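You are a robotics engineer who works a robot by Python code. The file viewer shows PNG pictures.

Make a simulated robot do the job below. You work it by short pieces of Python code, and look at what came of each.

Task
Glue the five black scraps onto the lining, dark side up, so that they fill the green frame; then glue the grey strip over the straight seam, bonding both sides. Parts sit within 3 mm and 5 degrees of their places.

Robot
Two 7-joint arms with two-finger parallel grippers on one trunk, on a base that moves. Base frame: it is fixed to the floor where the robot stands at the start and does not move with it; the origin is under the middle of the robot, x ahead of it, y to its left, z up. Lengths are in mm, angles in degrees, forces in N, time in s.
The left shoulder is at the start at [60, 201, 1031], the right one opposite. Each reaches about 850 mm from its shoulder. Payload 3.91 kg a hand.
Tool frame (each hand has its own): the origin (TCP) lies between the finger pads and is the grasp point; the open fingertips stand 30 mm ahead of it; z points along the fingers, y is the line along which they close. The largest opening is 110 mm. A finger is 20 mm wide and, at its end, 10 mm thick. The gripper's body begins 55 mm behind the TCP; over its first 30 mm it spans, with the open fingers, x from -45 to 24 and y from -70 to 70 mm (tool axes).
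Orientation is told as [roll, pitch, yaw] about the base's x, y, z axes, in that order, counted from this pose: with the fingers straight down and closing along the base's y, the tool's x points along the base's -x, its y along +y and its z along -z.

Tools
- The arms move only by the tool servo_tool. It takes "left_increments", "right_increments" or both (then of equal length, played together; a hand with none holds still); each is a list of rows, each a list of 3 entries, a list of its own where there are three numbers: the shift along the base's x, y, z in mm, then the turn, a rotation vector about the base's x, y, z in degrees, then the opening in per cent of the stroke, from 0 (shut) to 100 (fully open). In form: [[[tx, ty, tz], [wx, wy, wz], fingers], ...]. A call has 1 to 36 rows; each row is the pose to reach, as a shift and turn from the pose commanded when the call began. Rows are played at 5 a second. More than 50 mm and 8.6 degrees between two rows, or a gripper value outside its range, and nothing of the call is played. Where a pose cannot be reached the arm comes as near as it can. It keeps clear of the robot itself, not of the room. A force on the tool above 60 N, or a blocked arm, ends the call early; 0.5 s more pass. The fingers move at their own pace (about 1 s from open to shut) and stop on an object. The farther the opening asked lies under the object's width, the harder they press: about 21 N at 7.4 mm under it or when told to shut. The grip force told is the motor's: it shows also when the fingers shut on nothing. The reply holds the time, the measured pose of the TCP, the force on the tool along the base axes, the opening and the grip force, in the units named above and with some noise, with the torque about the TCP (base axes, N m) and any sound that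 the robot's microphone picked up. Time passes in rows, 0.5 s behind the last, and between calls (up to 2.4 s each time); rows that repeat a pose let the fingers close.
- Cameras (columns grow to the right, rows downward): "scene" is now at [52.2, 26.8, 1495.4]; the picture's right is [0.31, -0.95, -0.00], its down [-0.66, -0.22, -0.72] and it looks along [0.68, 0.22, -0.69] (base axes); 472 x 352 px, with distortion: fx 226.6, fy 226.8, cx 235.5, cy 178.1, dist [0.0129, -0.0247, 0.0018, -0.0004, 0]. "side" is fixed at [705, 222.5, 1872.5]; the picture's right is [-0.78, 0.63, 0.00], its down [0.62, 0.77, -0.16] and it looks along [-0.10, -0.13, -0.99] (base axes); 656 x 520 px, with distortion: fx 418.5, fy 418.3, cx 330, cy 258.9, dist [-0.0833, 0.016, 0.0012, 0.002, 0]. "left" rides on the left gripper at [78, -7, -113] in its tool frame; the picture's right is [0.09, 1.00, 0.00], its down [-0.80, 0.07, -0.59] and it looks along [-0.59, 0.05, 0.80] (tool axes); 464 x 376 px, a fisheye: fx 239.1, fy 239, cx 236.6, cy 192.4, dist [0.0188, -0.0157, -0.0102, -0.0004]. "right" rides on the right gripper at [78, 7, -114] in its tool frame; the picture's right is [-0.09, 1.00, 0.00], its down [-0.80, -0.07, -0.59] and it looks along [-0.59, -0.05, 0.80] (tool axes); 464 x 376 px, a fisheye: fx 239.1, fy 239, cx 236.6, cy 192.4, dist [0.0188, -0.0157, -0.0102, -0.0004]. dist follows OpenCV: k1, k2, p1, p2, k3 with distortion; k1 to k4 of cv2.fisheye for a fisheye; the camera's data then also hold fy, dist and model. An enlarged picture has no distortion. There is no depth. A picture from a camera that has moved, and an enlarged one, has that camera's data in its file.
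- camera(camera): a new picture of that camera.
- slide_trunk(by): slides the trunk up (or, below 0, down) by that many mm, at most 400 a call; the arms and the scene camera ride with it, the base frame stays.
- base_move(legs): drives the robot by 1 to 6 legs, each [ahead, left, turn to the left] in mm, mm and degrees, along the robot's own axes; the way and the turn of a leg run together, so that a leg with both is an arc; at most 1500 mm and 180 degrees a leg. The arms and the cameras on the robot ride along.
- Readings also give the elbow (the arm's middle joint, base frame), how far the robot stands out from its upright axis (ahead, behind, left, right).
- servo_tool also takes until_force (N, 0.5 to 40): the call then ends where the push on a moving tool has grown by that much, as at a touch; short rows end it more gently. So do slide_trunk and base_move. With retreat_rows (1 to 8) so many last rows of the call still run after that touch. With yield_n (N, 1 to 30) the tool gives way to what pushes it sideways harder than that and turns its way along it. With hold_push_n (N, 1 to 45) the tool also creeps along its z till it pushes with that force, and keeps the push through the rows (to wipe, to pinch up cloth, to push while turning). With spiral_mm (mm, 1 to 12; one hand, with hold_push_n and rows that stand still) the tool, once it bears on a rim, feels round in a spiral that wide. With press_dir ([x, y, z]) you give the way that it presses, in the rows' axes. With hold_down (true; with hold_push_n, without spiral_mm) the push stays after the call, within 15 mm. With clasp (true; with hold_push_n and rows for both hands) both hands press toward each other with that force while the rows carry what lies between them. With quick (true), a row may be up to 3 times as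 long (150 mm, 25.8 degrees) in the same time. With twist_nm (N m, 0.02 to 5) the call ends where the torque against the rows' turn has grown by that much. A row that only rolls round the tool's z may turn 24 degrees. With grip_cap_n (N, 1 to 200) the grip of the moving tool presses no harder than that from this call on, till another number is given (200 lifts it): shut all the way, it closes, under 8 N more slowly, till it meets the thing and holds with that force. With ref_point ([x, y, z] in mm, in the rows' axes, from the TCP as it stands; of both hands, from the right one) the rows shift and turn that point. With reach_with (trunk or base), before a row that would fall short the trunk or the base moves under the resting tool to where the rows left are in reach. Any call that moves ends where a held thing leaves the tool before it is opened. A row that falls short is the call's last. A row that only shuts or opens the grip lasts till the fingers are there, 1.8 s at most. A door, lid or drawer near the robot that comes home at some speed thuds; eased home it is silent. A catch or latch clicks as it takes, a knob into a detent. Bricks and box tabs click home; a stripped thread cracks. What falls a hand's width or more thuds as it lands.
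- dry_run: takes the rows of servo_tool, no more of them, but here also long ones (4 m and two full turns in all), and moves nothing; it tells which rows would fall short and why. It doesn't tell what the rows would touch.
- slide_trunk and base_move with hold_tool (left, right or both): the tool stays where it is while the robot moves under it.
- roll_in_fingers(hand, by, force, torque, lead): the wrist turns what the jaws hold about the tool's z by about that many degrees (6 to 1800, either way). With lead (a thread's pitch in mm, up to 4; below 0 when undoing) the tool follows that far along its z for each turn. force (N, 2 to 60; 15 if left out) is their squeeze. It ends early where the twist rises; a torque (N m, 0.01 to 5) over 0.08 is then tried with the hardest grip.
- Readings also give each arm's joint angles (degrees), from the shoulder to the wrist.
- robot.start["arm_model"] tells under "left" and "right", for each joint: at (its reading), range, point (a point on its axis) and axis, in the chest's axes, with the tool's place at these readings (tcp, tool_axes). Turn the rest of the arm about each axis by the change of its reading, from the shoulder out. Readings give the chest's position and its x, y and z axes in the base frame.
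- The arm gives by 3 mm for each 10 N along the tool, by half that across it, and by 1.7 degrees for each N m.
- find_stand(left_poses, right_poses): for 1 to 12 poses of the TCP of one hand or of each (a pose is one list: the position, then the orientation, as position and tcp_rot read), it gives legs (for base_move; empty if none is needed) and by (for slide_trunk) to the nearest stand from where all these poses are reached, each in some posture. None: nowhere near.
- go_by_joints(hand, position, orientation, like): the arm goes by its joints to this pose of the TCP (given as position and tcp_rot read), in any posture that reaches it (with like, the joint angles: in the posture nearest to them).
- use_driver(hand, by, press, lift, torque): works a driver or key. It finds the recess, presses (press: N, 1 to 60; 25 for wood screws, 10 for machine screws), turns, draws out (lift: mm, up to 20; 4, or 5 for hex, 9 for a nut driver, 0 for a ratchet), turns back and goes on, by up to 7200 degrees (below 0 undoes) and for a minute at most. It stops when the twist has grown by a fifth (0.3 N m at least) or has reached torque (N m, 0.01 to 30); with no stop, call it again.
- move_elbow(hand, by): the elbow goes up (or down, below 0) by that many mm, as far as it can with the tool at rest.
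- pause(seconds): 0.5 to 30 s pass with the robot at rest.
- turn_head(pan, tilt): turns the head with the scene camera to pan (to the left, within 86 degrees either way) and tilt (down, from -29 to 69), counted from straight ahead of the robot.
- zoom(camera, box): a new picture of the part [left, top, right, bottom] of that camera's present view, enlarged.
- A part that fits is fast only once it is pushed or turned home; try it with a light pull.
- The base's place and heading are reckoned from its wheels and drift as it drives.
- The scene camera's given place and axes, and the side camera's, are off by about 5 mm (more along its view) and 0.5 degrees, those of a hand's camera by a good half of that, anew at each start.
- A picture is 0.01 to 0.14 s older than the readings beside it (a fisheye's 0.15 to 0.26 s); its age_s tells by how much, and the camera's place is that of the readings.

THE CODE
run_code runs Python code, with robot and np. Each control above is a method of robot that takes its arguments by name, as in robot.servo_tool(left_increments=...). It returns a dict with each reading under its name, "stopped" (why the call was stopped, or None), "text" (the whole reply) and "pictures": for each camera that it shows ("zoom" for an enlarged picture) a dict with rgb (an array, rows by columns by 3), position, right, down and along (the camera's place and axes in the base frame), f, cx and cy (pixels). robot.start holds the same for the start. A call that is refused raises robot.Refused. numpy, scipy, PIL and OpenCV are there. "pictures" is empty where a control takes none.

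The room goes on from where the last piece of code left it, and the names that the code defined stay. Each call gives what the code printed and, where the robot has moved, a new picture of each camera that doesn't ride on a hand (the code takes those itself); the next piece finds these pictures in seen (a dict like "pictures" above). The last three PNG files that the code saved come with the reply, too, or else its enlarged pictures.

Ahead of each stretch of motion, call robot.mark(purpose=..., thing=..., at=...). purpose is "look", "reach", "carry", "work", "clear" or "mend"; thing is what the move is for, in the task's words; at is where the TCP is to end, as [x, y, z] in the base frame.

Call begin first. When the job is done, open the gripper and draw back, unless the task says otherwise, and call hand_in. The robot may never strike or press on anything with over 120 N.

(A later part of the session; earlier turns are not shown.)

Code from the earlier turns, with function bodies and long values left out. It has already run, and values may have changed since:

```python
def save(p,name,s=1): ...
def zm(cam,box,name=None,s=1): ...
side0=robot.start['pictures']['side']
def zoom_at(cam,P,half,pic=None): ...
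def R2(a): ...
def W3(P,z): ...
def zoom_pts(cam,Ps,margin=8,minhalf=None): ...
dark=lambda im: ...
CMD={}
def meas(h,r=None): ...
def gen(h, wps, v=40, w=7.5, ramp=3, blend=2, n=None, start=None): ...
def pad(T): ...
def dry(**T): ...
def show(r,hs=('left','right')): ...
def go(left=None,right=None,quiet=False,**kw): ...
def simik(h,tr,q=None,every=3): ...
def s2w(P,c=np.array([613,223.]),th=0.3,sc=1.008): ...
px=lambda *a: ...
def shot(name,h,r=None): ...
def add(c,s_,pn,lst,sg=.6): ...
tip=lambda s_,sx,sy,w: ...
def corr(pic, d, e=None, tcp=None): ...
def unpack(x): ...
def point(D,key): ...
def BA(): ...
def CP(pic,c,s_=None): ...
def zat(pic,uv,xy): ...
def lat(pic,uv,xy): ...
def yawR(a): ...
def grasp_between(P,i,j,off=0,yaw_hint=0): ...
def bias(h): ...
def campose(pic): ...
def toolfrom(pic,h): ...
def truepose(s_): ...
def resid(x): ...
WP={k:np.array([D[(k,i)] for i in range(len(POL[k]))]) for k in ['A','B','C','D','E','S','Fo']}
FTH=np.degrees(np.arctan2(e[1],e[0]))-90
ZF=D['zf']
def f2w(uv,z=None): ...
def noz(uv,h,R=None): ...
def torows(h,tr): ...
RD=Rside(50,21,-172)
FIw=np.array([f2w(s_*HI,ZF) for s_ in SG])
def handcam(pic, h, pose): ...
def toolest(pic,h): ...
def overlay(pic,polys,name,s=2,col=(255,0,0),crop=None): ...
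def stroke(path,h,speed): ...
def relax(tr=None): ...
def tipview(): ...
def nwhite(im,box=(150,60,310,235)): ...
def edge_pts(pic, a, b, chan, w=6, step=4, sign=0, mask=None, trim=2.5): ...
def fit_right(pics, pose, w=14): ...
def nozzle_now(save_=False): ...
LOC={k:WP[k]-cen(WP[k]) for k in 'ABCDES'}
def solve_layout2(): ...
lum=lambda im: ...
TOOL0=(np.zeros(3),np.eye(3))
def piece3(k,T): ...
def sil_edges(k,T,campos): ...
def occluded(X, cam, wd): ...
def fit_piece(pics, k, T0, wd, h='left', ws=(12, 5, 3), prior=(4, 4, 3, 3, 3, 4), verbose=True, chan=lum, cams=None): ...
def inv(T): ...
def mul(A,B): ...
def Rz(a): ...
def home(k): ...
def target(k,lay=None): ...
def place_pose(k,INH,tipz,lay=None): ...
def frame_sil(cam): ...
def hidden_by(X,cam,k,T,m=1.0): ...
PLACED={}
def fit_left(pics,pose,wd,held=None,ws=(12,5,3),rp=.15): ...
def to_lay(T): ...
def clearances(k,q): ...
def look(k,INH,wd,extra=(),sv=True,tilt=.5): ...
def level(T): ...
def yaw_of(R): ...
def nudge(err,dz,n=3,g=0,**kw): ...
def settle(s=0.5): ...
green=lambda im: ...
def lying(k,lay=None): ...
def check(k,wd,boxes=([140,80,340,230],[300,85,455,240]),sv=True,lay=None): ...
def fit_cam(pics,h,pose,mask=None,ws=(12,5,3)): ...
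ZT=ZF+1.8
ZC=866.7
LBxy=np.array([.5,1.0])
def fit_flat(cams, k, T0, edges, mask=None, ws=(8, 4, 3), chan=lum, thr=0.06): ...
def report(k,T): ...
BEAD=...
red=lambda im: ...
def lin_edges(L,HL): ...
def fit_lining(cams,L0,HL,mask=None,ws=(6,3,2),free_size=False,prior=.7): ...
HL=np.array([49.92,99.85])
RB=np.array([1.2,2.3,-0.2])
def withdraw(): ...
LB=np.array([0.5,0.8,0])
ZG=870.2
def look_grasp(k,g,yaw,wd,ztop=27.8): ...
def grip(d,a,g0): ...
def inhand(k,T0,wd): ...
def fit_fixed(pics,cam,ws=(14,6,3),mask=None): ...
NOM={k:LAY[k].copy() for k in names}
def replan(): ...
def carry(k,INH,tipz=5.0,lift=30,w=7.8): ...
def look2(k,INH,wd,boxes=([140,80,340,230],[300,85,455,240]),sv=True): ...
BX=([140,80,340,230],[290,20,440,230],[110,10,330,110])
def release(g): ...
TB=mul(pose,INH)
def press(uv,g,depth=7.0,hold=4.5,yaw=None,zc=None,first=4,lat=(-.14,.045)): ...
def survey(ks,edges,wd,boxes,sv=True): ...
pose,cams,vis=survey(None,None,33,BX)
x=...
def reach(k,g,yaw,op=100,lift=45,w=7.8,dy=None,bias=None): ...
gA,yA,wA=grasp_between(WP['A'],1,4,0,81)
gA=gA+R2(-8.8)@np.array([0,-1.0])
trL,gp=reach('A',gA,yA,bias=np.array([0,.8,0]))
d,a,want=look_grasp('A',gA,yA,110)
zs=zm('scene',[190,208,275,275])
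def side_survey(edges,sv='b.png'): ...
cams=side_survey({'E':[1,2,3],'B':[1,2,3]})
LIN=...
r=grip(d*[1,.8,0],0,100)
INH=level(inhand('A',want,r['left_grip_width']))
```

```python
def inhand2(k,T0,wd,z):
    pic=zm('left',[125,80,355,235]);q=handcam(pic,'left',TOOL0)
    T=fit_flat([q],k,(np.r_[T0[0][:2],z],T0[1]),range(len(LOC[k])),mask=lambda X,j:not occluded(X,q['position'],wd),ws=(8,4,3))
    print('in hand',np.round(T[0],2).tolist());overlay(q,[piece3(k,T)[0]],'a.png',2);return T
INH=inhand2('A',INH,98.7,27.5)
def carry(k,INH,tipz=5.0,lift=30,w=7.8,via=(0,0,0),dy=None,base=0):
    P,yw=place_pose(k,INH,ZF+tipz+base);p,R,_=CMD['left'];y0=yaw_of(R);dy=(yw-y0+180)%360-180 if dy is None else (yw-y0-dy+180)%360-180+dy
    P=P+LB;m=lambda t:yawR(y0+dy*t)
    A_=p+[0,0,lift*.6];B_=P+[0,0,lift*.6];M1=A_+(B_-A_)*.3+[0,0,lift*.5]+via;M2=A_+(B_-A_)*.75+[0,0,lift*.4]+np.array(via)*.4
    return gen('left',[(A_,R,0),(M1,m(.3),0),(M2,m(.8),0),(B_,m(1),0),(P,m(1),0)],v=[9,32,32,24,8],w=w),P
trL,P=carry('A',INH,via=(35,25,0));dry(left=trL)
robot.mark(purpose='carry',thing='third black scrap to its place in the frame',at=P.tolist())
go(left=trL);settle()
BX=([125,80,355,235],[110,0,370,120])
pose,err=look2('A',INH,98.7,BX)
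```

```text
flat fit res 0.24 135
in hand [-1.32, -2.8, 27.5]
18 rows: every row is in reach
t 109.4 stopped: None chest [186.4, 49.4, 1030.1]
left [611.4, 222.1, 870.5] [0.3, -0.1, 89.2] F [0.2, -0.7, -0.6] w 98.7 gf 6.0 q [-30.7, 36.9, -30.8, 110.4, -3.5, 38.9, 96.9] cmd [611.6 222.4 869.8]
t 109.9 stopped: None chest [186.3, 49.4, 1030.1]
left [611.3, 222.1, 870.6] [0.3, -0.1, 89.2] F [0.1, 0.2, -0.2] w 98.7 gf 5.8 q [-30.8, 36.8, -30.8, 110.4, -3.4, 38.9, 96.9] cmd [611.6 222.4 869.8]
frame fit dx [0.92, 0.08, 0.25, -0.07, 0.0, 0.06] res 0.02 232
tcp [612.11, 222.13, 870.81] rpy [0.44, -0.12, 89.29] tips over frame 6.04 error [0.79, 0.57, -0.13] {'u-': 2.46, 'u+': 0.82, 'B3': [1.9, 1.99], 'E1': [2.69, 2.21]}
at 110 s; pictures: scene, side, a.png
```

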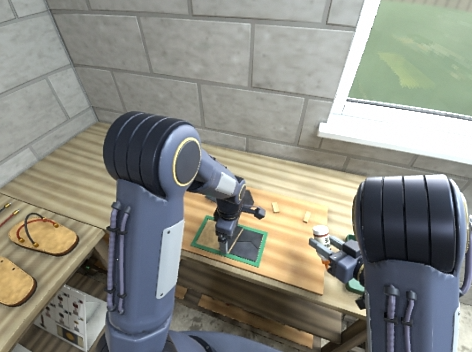

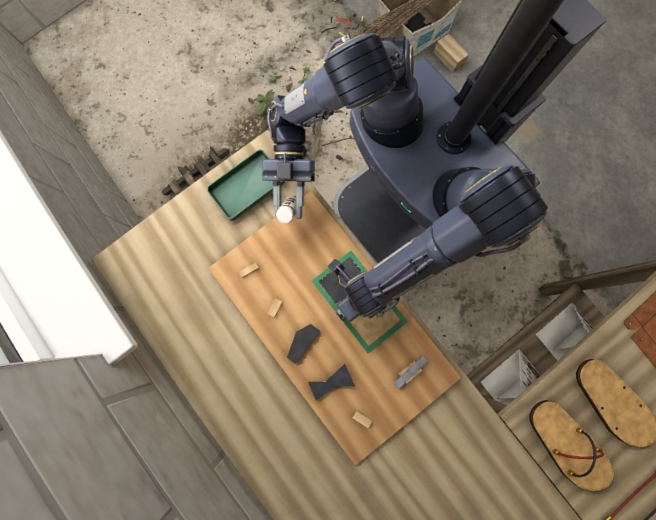

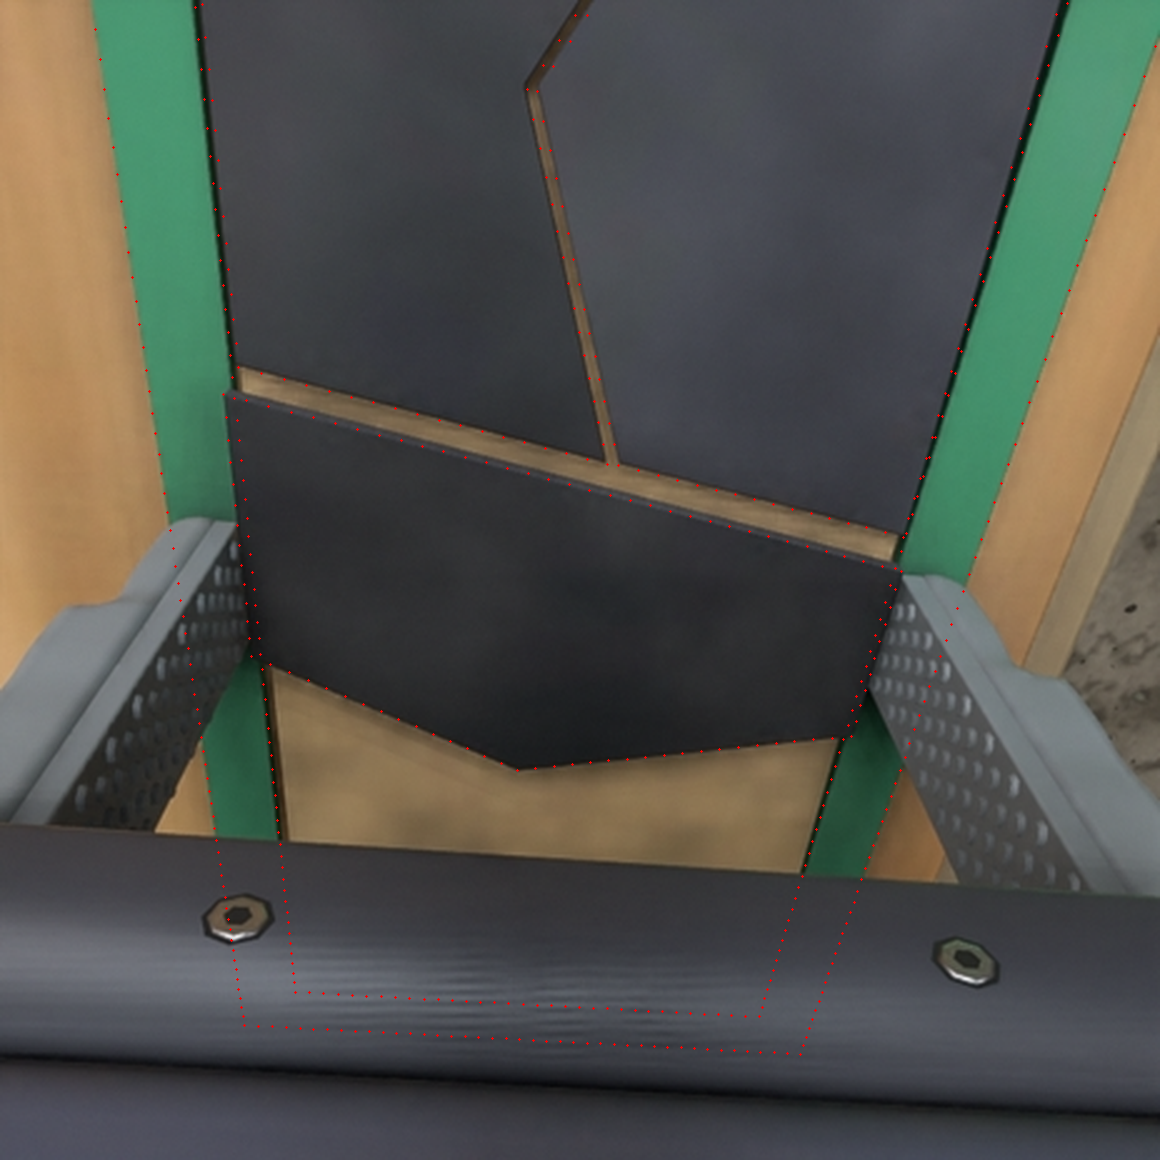

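```python
r=nudge(err+[.4,0,0],-4.6);settle()
pose,err=look2('A',INH,98.7,BX)
```

```text
t 110.8 stopped: None chest [186.4, 49.4, 1030.1]
left [610.0, 220.7, 865.4] [0.2, -0.3, 89.4] F [-1.2, -0.2, -1.1] w 98.7 gf 5.7 q [-30.8, 37.4, -30.8, 110.9, -3.3, 37.8, 97.2] cmd [610.4 221.9 865.2]
t 111.3 stopped: None chest [186.3, 49.4, 1030.1]
left [610.0, 220.7, 865.5] [0.3, -0.2, 89.4] F [-0.3, 0.4, -0.4] w 98.7 gf 5.9 q [-30.8, 37.4, -30.8, 110.9, -3.3, 37.8, 97.2] cmd [610.4 221.9 865.2]
frame fit dx [0.83, 0.12, 0.5, -0.06, 0.0, 0.21] res 0.01 227
tcp [611.05, 221.08, 866.31] rpy [0.3, -0.18, 89.6] tips over frame 1.54 error [-0.21, -0.45, 0.17] {'u-': 1.37, 'u+': 1.65, 'B3': [0.71, 1.08], 'E1': [1.25, 1.01]}
at 111 s; pictures: scene, side, a.png
```

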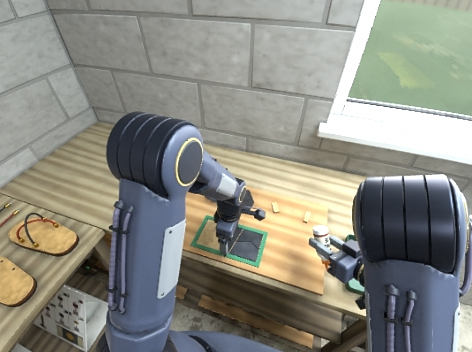

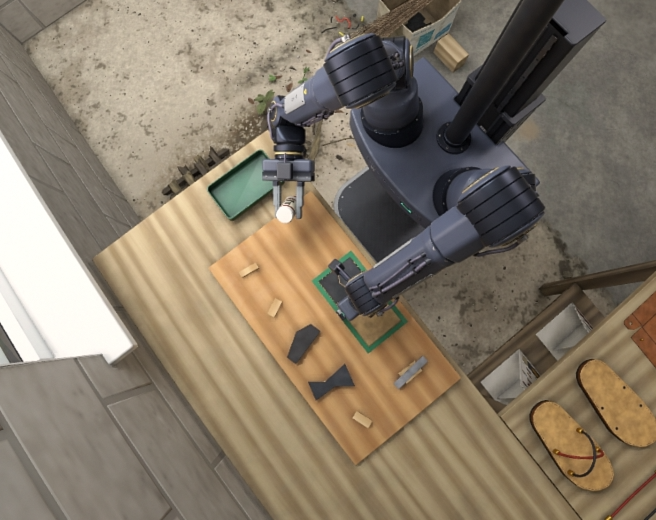

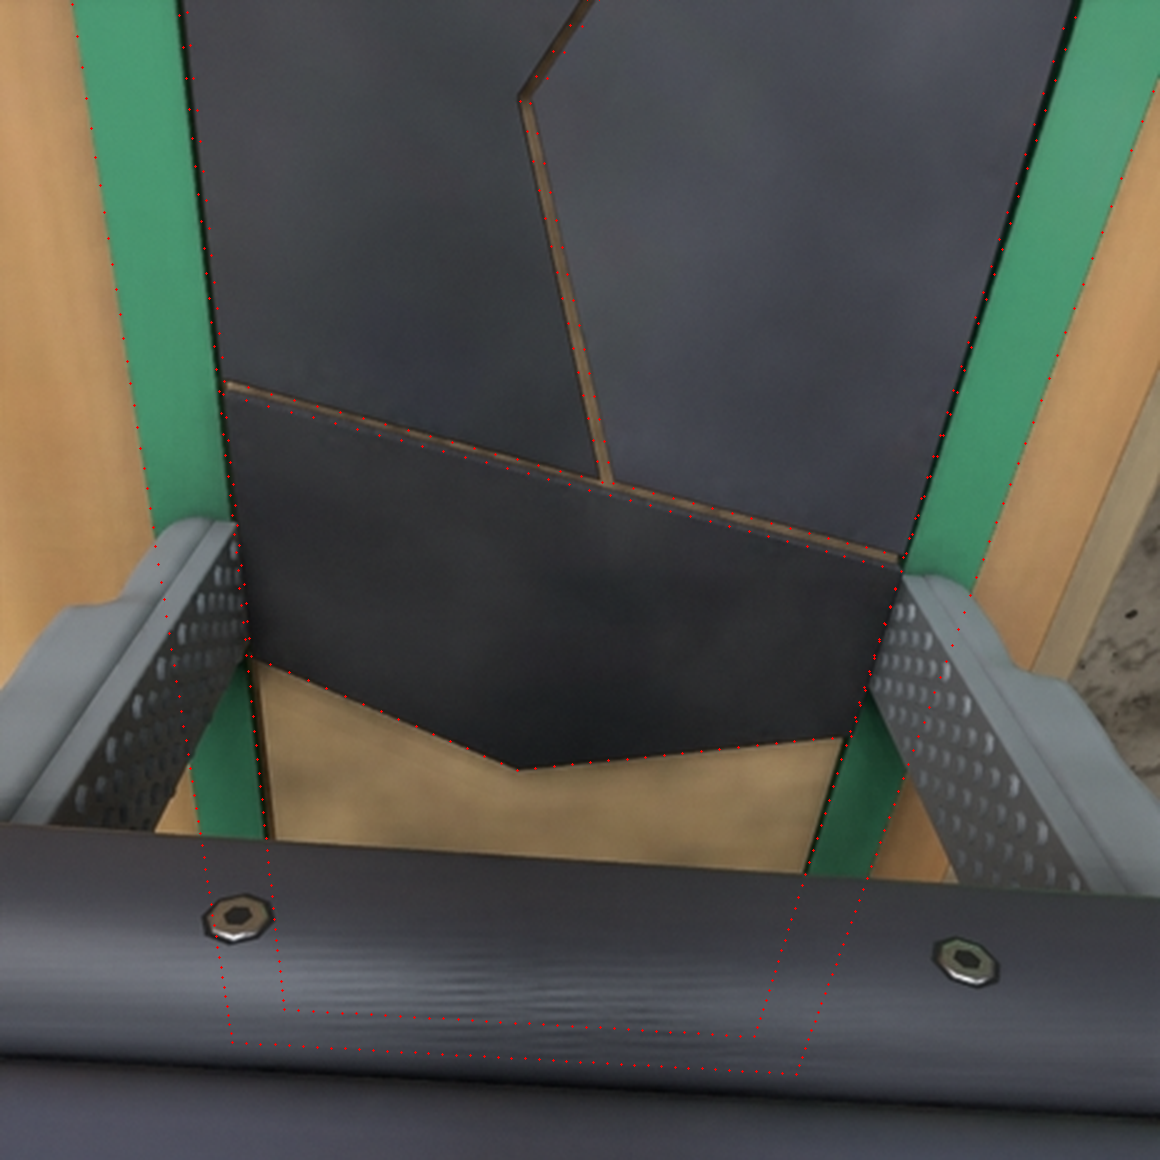

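```python
robot.mark(purpose='work',thing='third black scrap: let it down on the glue and press it',at=(CMD['left'][0]+[0,0,9]).tolist())
TA=mul(pose,INH)
r=release(96)
save(zm('left',[125,80,355,235]),'a.png',2);save(zm('right',[262,15,378,85]),'b.png',2.5)
```

```text
t 113.4 stopped: None chest [186.3, 49.4, 1030.1]
left [610.7, 221.4, 874.1] [0.3, -0.2, 89.4] F [-0.4, 0.1, -0.1] w 105.5 gf 0.1 q [-31.5, 36.2, -31.3, 110.8, -3.6, 39.2, 97.4] cmd [610.4 221.9 874.2]
at 113 s; pictures: scene, side, a.png, b.png
```

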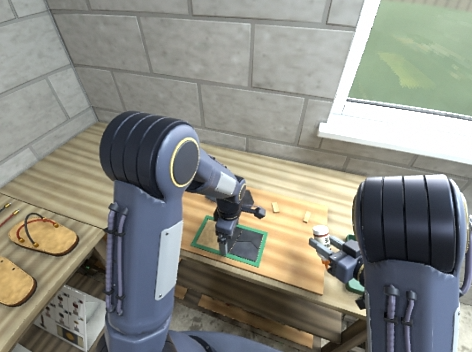

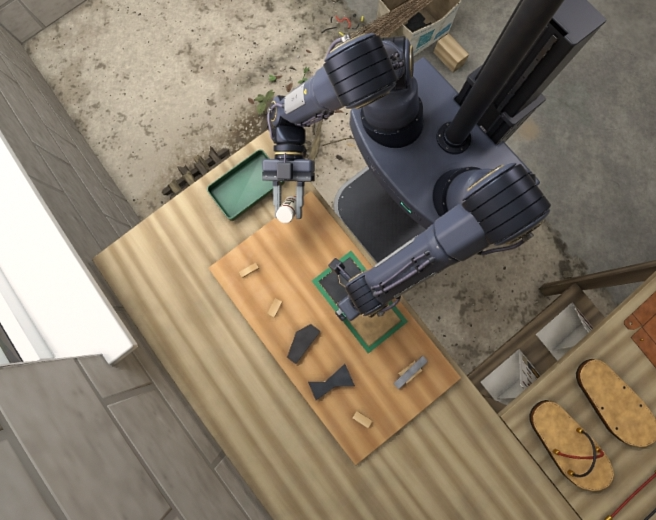

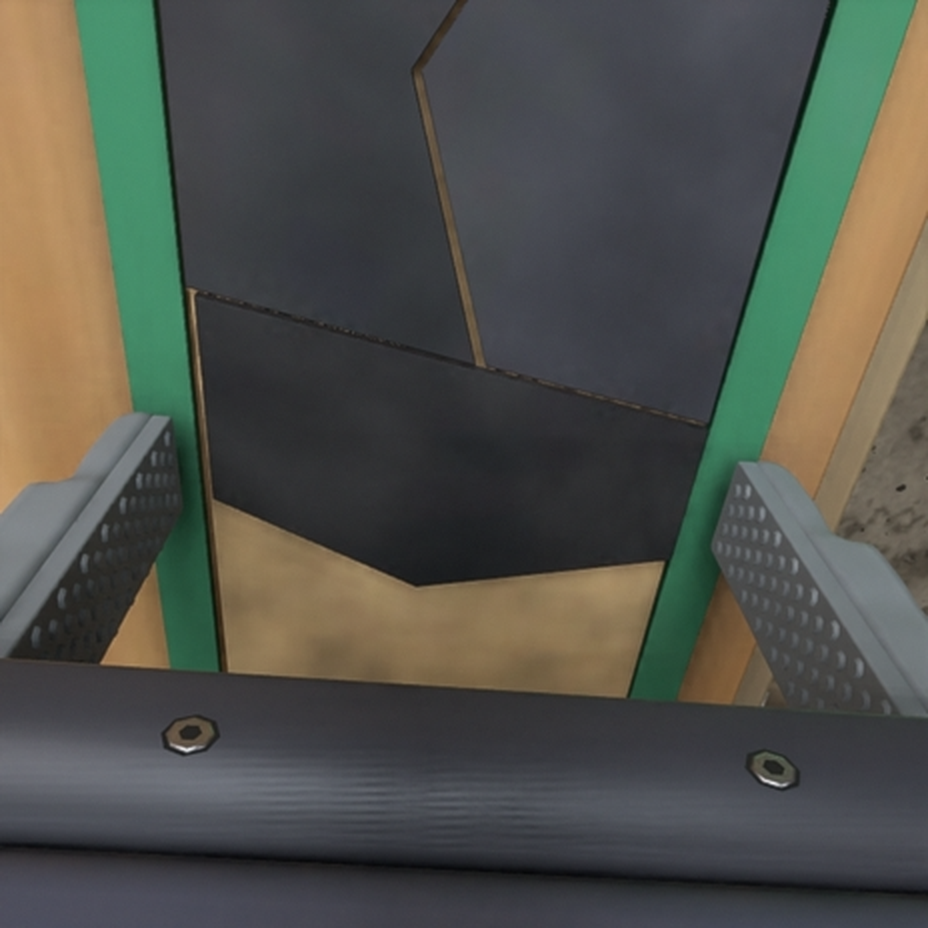

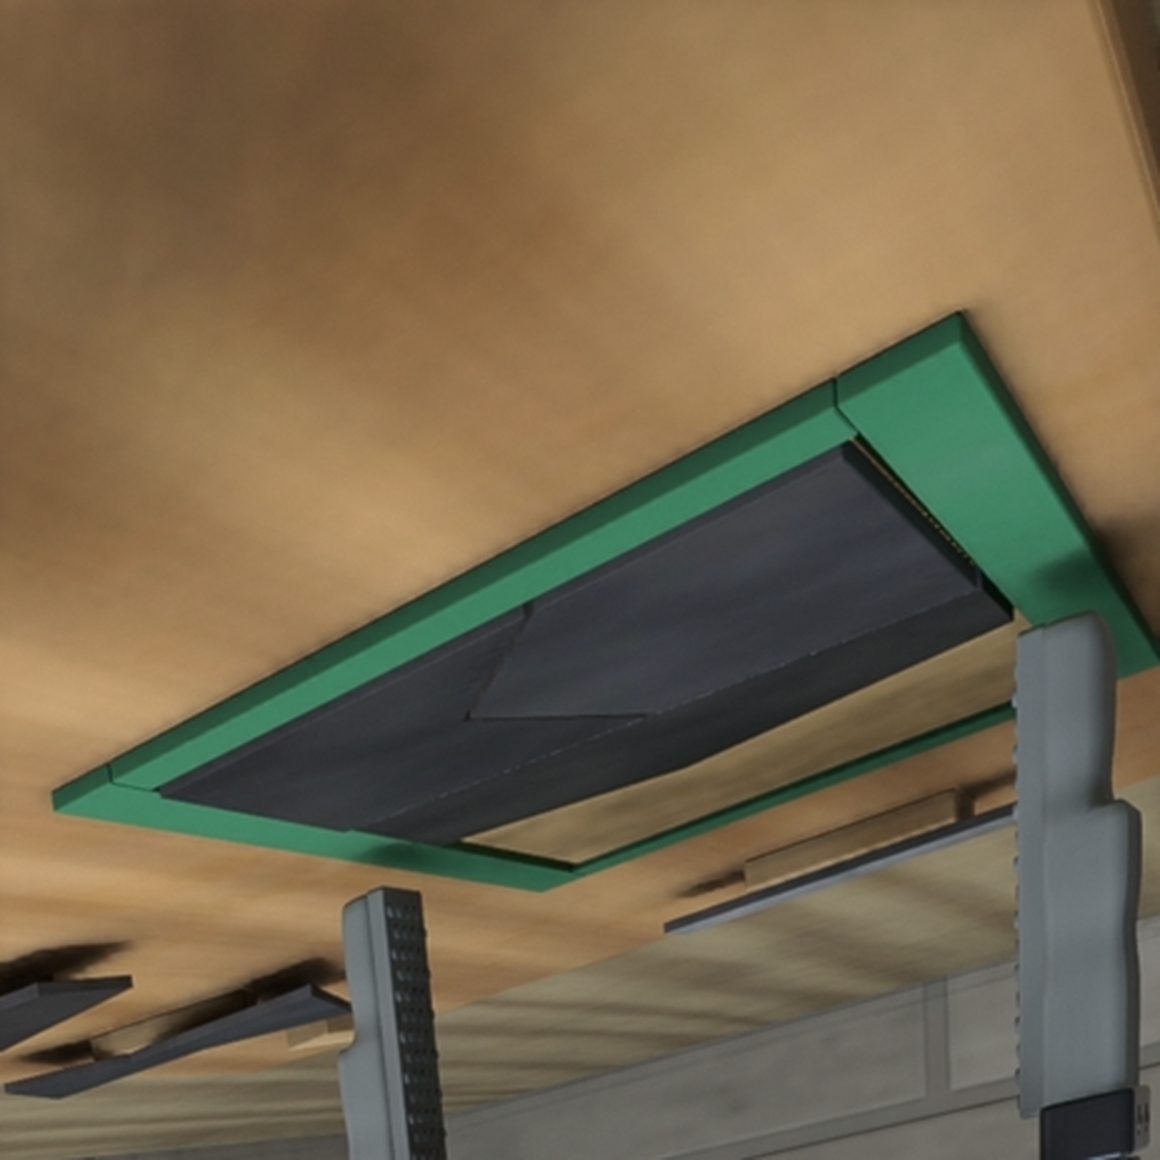

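```python
PLACED['A']=(np.r_[TA[0][:2]+[-1,0],ZT],Rz(to_lay(TA)[2]+FTH))
pose,cams,vis=survey(None,None,105,BX)
T=fit_flat(cams[:1],'A',PLACED['A'],[2,3,4],mask=vis,ws=(5,3,2));PLACED['A']=T;report('A',T)
zr=zm('right',[330,25,385,70]);poseR=fit_cam([zm('right',[262,15,345,80]),zm('right',[330,10,410,75])],'right',toolest(zr,'right'))
overlay(handcam(zr,'right',poseR),[FIw]+[piece3(k,T)[0] for k,T in PLACED.items()],'a.png',2.5)
z=zm('left',[275,135,345,200]);overlay(handcam(z,'left',pose),[FIw]+[piece3(k,T)[0] for k,T in PLACED.items()],'b.png',2)
```

```text
frame fit dx [-0.22, -0.03, 0.83, -0.07, 0.02, 0.04] res 0.02 241
tcp [610.37, 221.52, 874.74]
flat fit res 0.01 81
A error [-0.94, -0.26, 0.09] {'u-': 0.67, 'u+': 2.42, 'B3': [0.77, 1.06], 'E1': [1.38, 1.07]}
cam fit [-0.05, -0.79, 0.11, 0.08, 0.04, -0.01] 0.22 216
at 113 s; pictures: a.png, b.png
```

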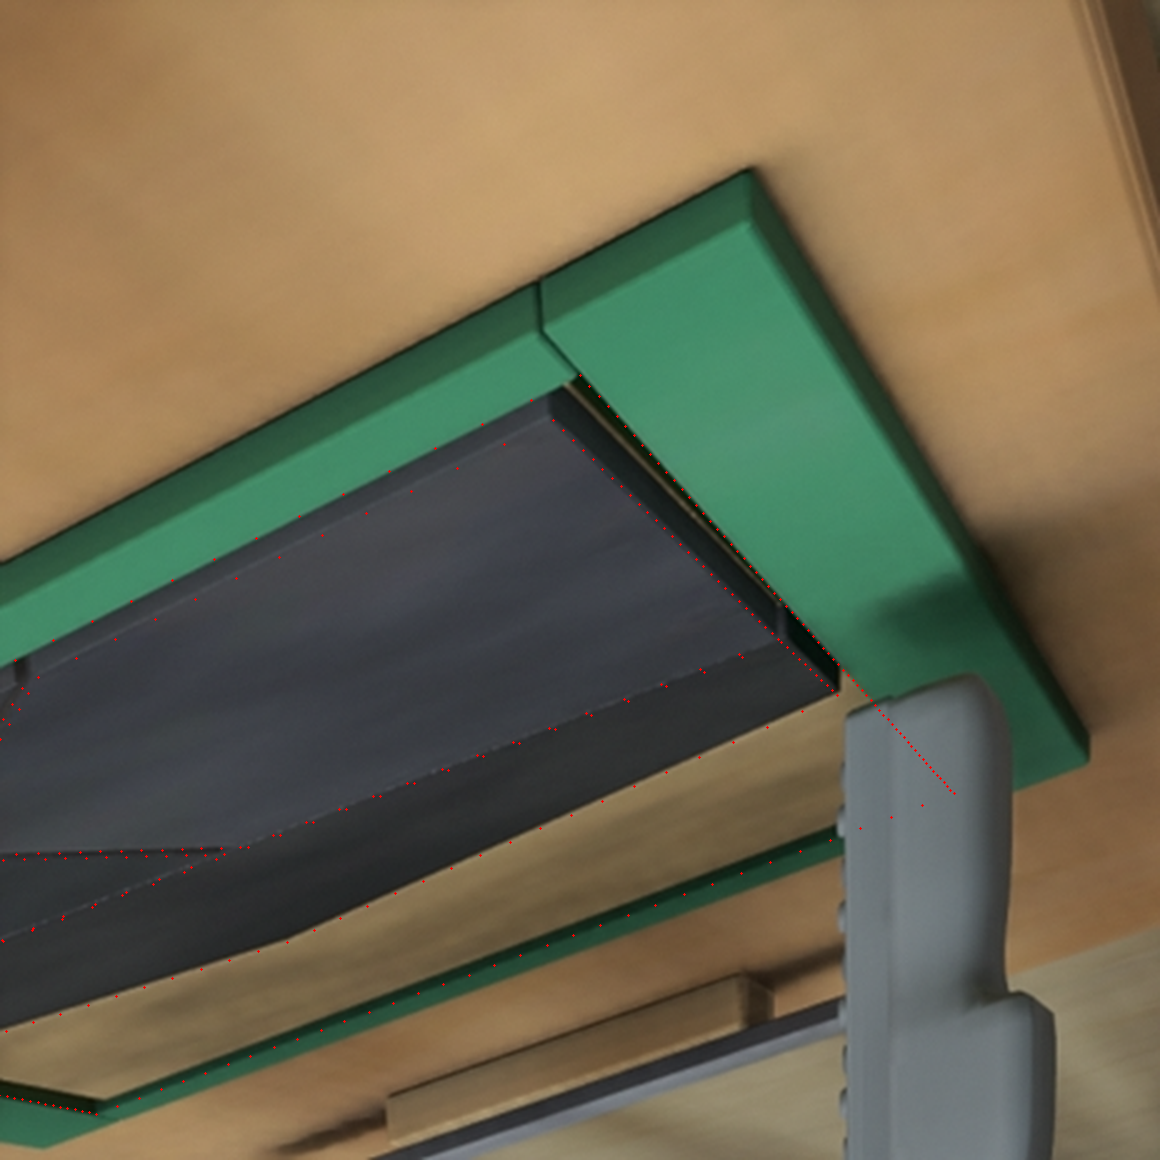

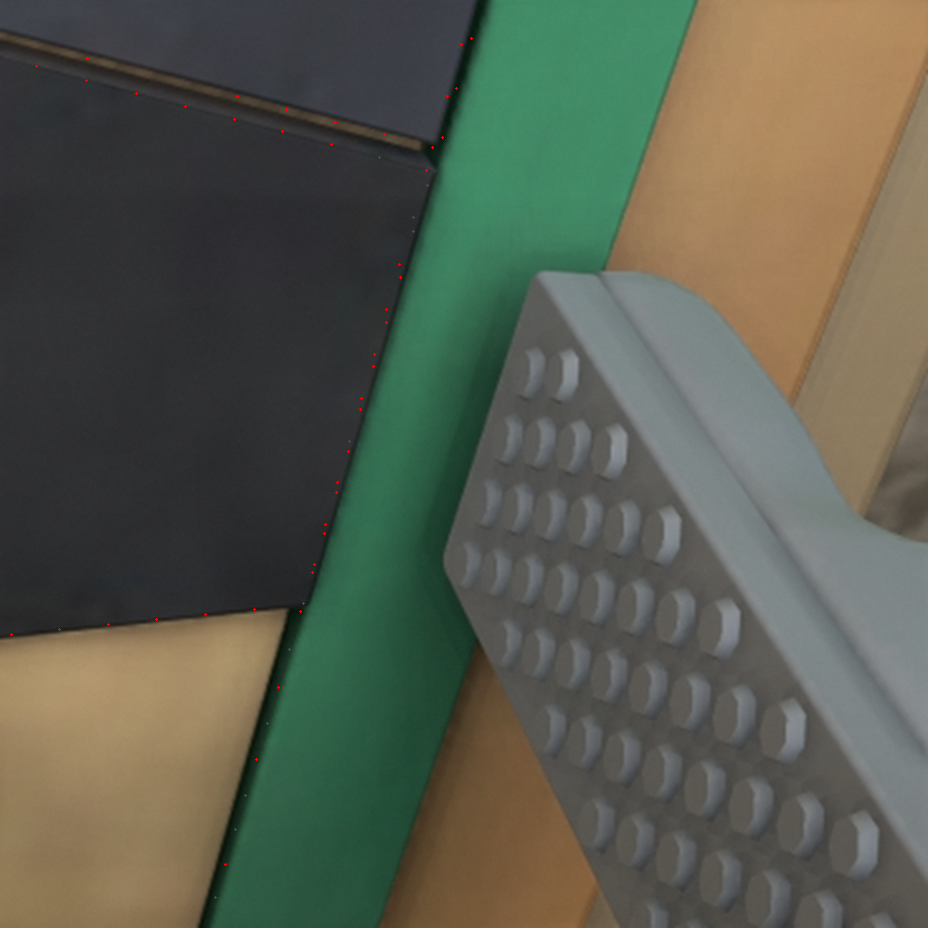

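```python
robot.mark(purpose='work',thing='press the third black scrap onto the glue',at=np.r_[f2w((0,2)),866].tolist())
r=press((0,2),42,lat=(-.12,.0))
pose,cams,vis=survey(None,None,46,BX)
T=fit_flat(cams[:1],'A',PLACED['A'],[2,3,4],mask=vis,ws=(5,3,2));report('A',T)
overlay(cams[0],[FIw]+[piece3(k,T)[0] for k,T in PLACED.items()],'a.png',2)
gD,yD,wD=grasp_between(WP['D'],2,5,0,75);print(gD,yD,wD)
gC,yC,wC=grasp_between(WP['C'],0,2,0,-76);print(gC,yC,wC)
```

```text
t 116.6 stopped: None chest [185.5, 49.2, 1031.7]
left [612.4, 221.7, 866.0] [0.1, -0.2, 89.4] F [-1.9, 0.2, 18.1] w 46.3 gf 0.1 q [-30.4, 37.4, -30.9, 110.7, -3.2, 37.7, 96.7] cmd [611.1 224.8 859.7]
t 121.1 stopped: None chest [185.5, 49.3, 1031.5]
left [612.4, 221.7, 866.0] [0.1, -0.2, 89.4] F [-3.0, 0.0, 18.1] w 46.3 gf 0.0 q [-30.4, 37.3, -30.9, 110.7, -3.2, 37.8, 96.7] cmd [611.1 224.8 859.7]
frame fit dx [-0.23, 1.28, 0.91, -0.07, -0.0, 0.17] res 0.02 278
tcp [611.68, 223.45, 867.0]
flat fit res 0.02 54
A error [-0.95, -0.36, 0.06] {'u-': 0.66, 'u+': 2.45, 'B3': [0.67, 0.95], 'E1': [1.3, 0.98]}
[788.8 330.9] 75.23443568941141 98.39738529934553
[784.  213.4] -75.87875874340028 98.08219711481888
at 121 s; pictures: scene, side, a.png
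```

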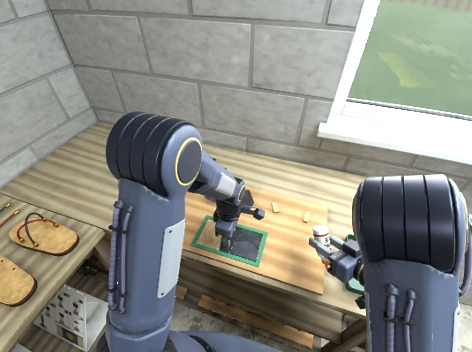

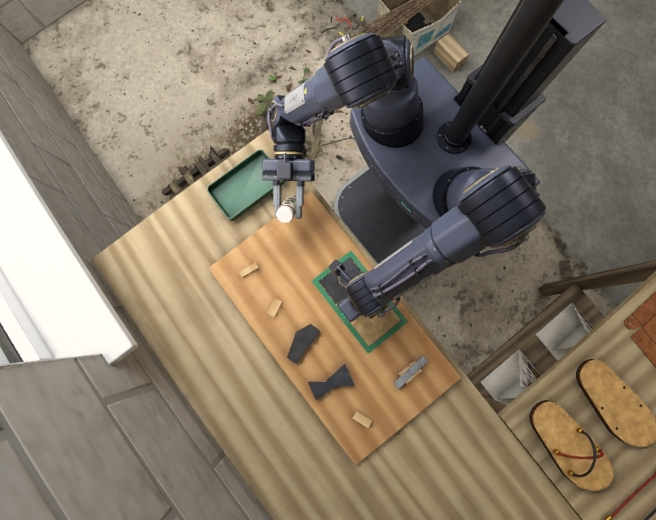

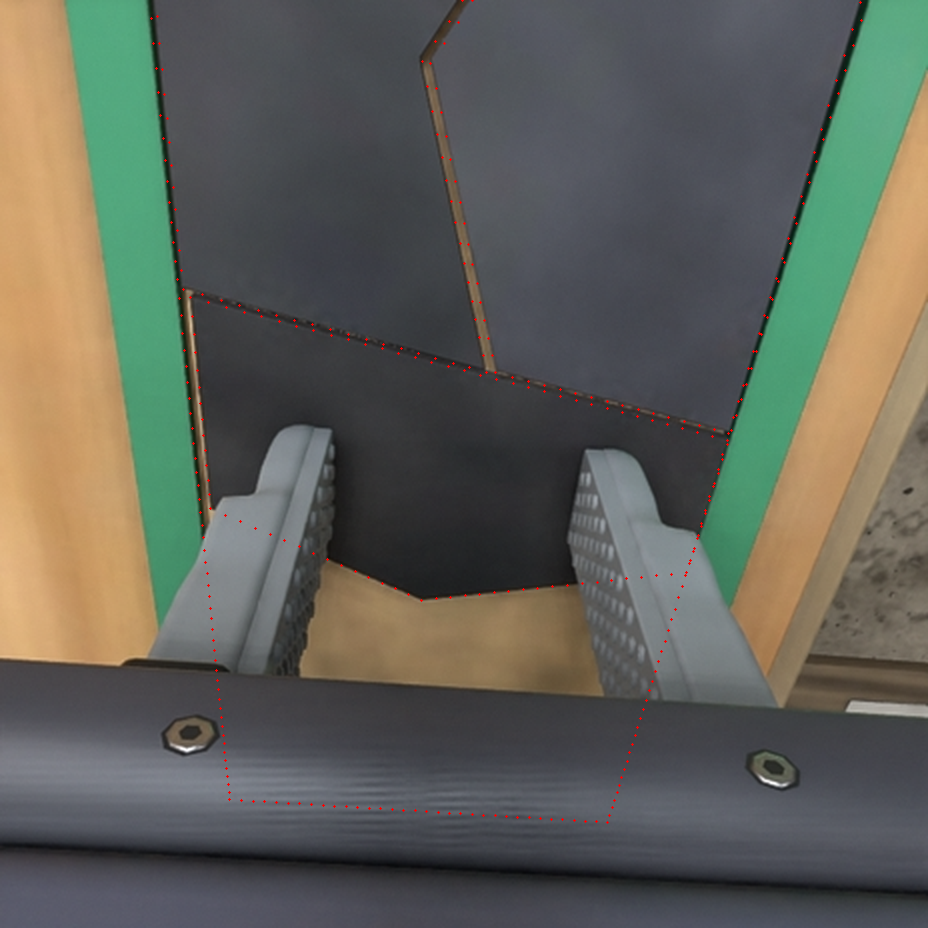

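```python
PLACED['A']=T
trL,gp=reach('D',gD,yD,bias=np.array([0.3,.8,0]));dry(left=trL)
robot.mark(purpose='reach',thing='fourth black scrap',at=gp.tolist())
go(left=trL);settle()
d,a,want=look_grasp('D',gD,yD,110)
```

```text
14 rows: every row is in reach
t 124.1 stopped: None chest [185.6, 51.6, 1030.6]
left [788.9, 330.7, 870.0] [0.2, -0.2, 75.2] F [-0.1, 0.1, 0.6] w 109.7 gf 0.1 q [-6.2, 54.0, -24.0, 64.4, -1.1, 61.1, 67.7] cmd [789.1 331.7 870.2]
t 124.6 stopped: None chest [185.6, 51.6, 1030.6]
left [789.1, 331.0, 869.6] [0.2, -0.2, 75.2] F [0.2, 0.7, 0.2] w 109.7 gf 0.0 q [-6.1, 54.1, -24.0, 64.3, -1.0, 61.1, 67.7] cmd [789.1 331.7 870.2]
fit D dx [-0.21, -0.44, -0.92, 0.15, -0.08, 0.23] res px 0.09 188
piece in tool [-0.27, 2.47, 26.74] want [0.0, 2.77, 27.8] move [0.36, 0.19, 1.06] yaw -0.21
at 125 s; pictures: scene, side, a.png
```

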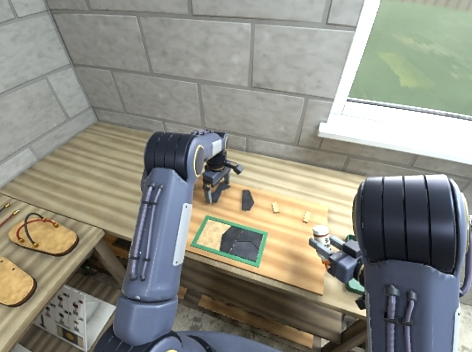

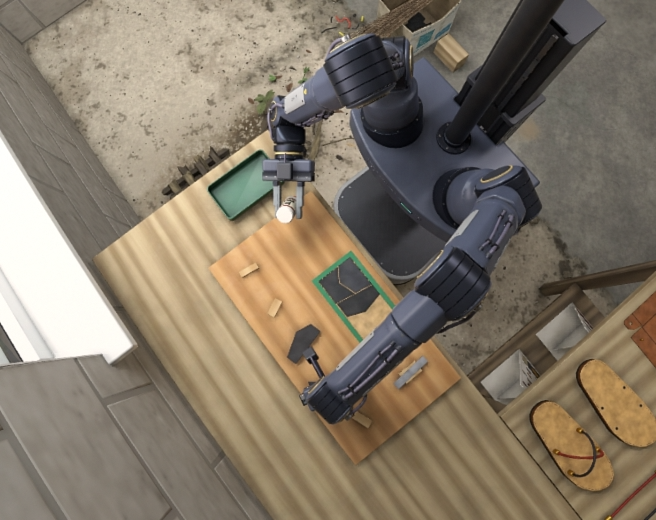

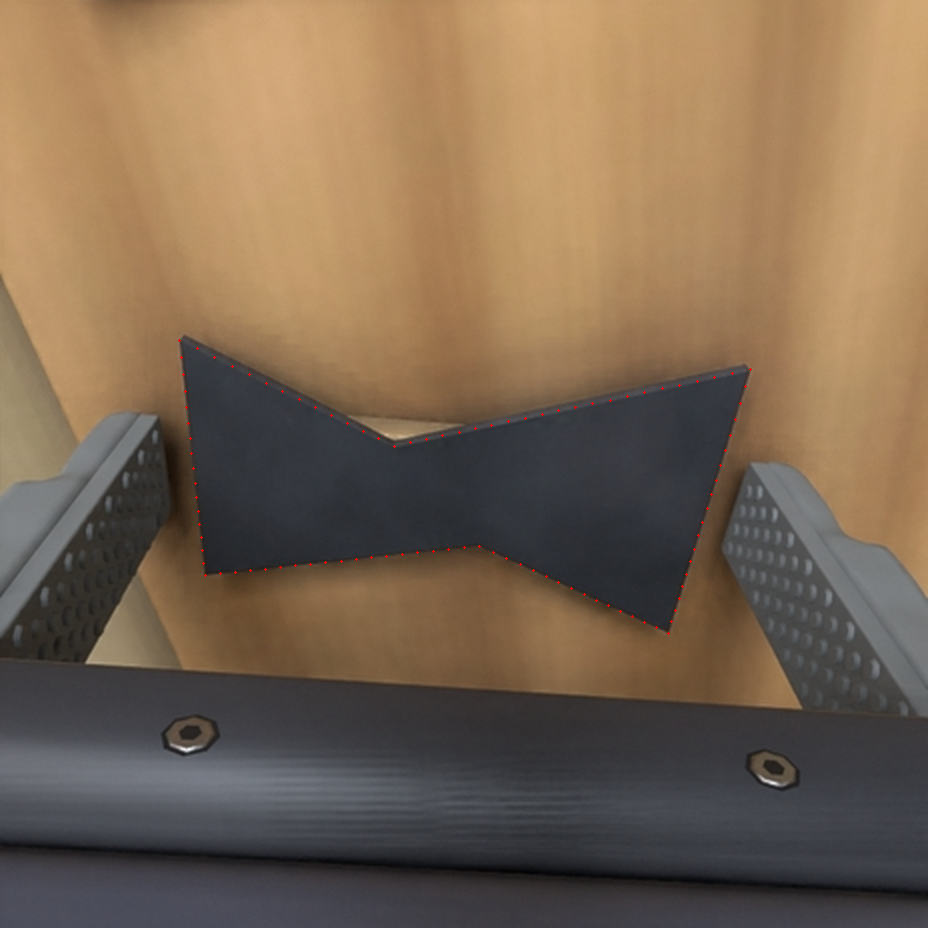

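```python
cams=side_survey({'E':[1,2,3],'B':[1,2,3],'A':[0,2,3]})
replan()
r=grip(np.array([.3,0,1.5]),0,100)
T=inhand('D',want,r['left_grip_width'])
```

```text
side fit [-0.3, -0.17, -1.22, 0.06, -0.04, -0.01] 0.0 363
flat fit res 0.17 98
E off nominal [0.15, -0.34, 0.6] {'u-': 0.96, 'v-': 0.59, 'A0': [1.24, 0.86], 'B1': [1.17, 0.96], 'B2': [1.57, 1.1]}
flat fit res 0.26 144
B off nominal [-0.35, 0.98, 0.12] {'u+': 1.65, 'v-': 2.33, 'A0': [-0.05, 0.24], 'E3': [0.28, 0.51], 'E2': [1.07, 1.56]}
flat fit res 0.24 121
A off nominal [-0.93, -0.1, 0.34] {'u-': 0.61, 'u+': 2.47, 'B3': [0.25, 0.58], 'E1': [1.5, 1.15]}
plan {'C': [0.02, 0.07, -0.03], 'D': [-0.04, -0.03, 0.05]} min gap 1.04
t 126.5 stopped: None chest [185.6, 51.6, 1030.6]
left [788.5, 330.7, 870.5] [0.2, -0.2, 75.2] F [-0.4, 0.9, 0.0] w 98.7 gf 6.4 q [-6.1, 54.0, -24.0, 64.2, -1.0, 61.4, 67.7] cmd [789.4 331.7 871.7]
fit D dx [-0.13, -0.13, 0.52, 0.37, -0.04, 0.14] res px 0.05 157
in hand [-0.13, 2.64, 28.32]
at 127 s; pictures: scene, side, b.png, a.png
```

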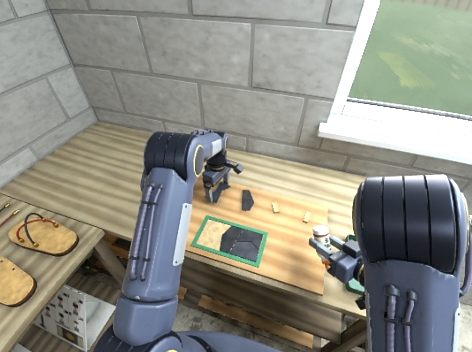

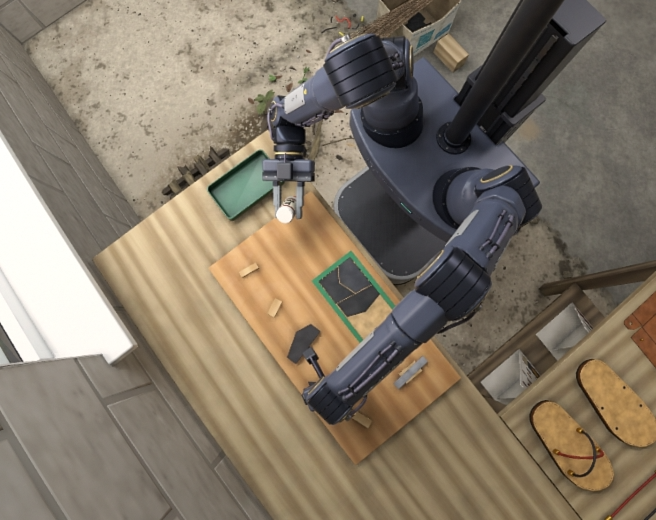

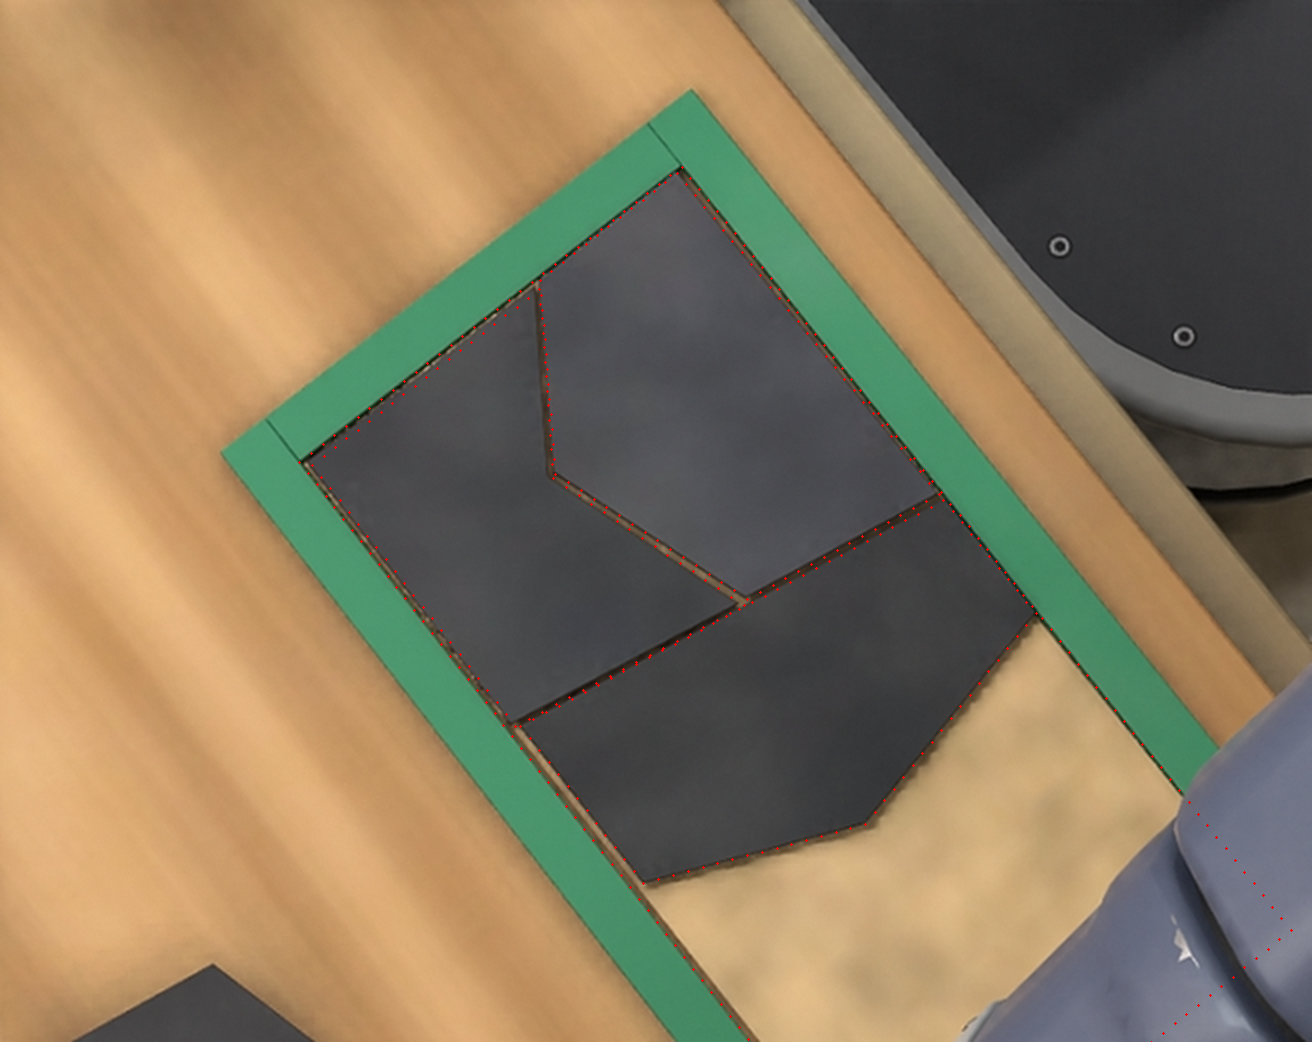

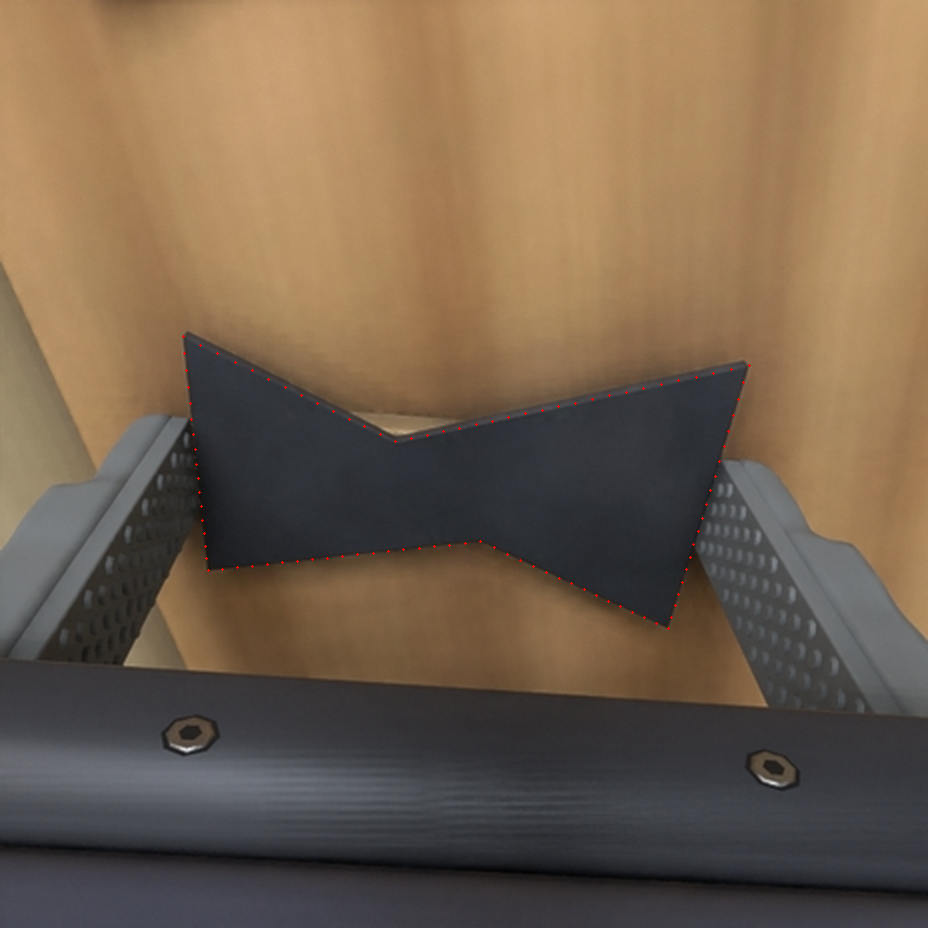

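```python
def setp(k,off): q=NOM[k]+np.array(off);PLACED[k]=(np.r_[f2w(q[:2]),ZT],Rz(q[2]+FTH))
setp('B',[-.07,.21,.14]);setp('A',[-.92,-.25,.3]);replan()
INH=level(T);BEAD['D'][0]=(-37,52)
p,R,_=CMD['left']
trL=gen('left',[(p+[0,0,20],R,0),(np.array([790,400,935.]),yawR(35),0),(np.array([775,455,955.]),yawR(-20),0)],v=[9,30,30])
trR=[tuple(CMD['right'])]*3+gen('right',[(noz((-30,15),38)+RB,RD,0),(noz(BEAD['D'][0],10)+RB,RD,0)],v=[36,15])
dry(left=trL,right=trR)
robot.mark(purpose='carry',thing='glue bottle to the place of the fourth scrap; fourth black scrap lifted aside',at=trR[-1][0].tolist())
go(left=trL,right=trR);r=settle();print(r['right_elbow'],r['left_elbow'])
pose,uv,hh=nozzle_now(True)
INH2=inhand('D',INH,98.7)
```

```text
plan {'C': [0.02, 0.02, -0.04], 'D': [-0.04, -0.13, 0.03]} min gap 1.09
18 rows: every row is in reach
t 131.3 stopped: None chest [184.9, 51.7, 1031.9]
left [774.9, 453.6, 954.4] [0.0, 0.0, -19.9] F [0.2, 0.5, 0.4] w 98.7 gf 6.4 q [12.7, 45.2, -5.5, 53.7, -15.8, 75.9, -33.2] cmd [775. 455. 955.]
right [609.7, 298.7, 910.9] [19.5, -67.6, 28.8] F [-0.3, 0.9, -0.1] w 37.6 gf 7.2 q [-81.3, 73.9, -41.4, 106.6, -8.3, -43.6, 43.5] cmd [612.6 302.  911.8]
t 131.8 stopped: None chest [184.9, 51.8, 1031.9]
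left [774.8, 453.9, 954.4] [0.0, 0.0, -19.9] F [0.3, -0.1, -0.1] w 98.7 gf 6.0 q [12.7, 45.2, -5.5, 53.7, -15.8, 75.9, -33.2] cmd [775. 455. 955.]
[292.0, 119.2, 1230.3] [477.1, 381.2, 1240.2]
nozzle uv [-38.4  50.9] height over frame top 6.39 tcp [610.  298.7 910.5] res 0.02 262
fit D dx [-0.25, -0.02, 0.42, 0.16, 0.75, -0.14] res px 0.23 156
in hand [-0.39, 2.62, 28.74]
at 132 s; pictures: scene, side, b.png, c.png, a.png
```

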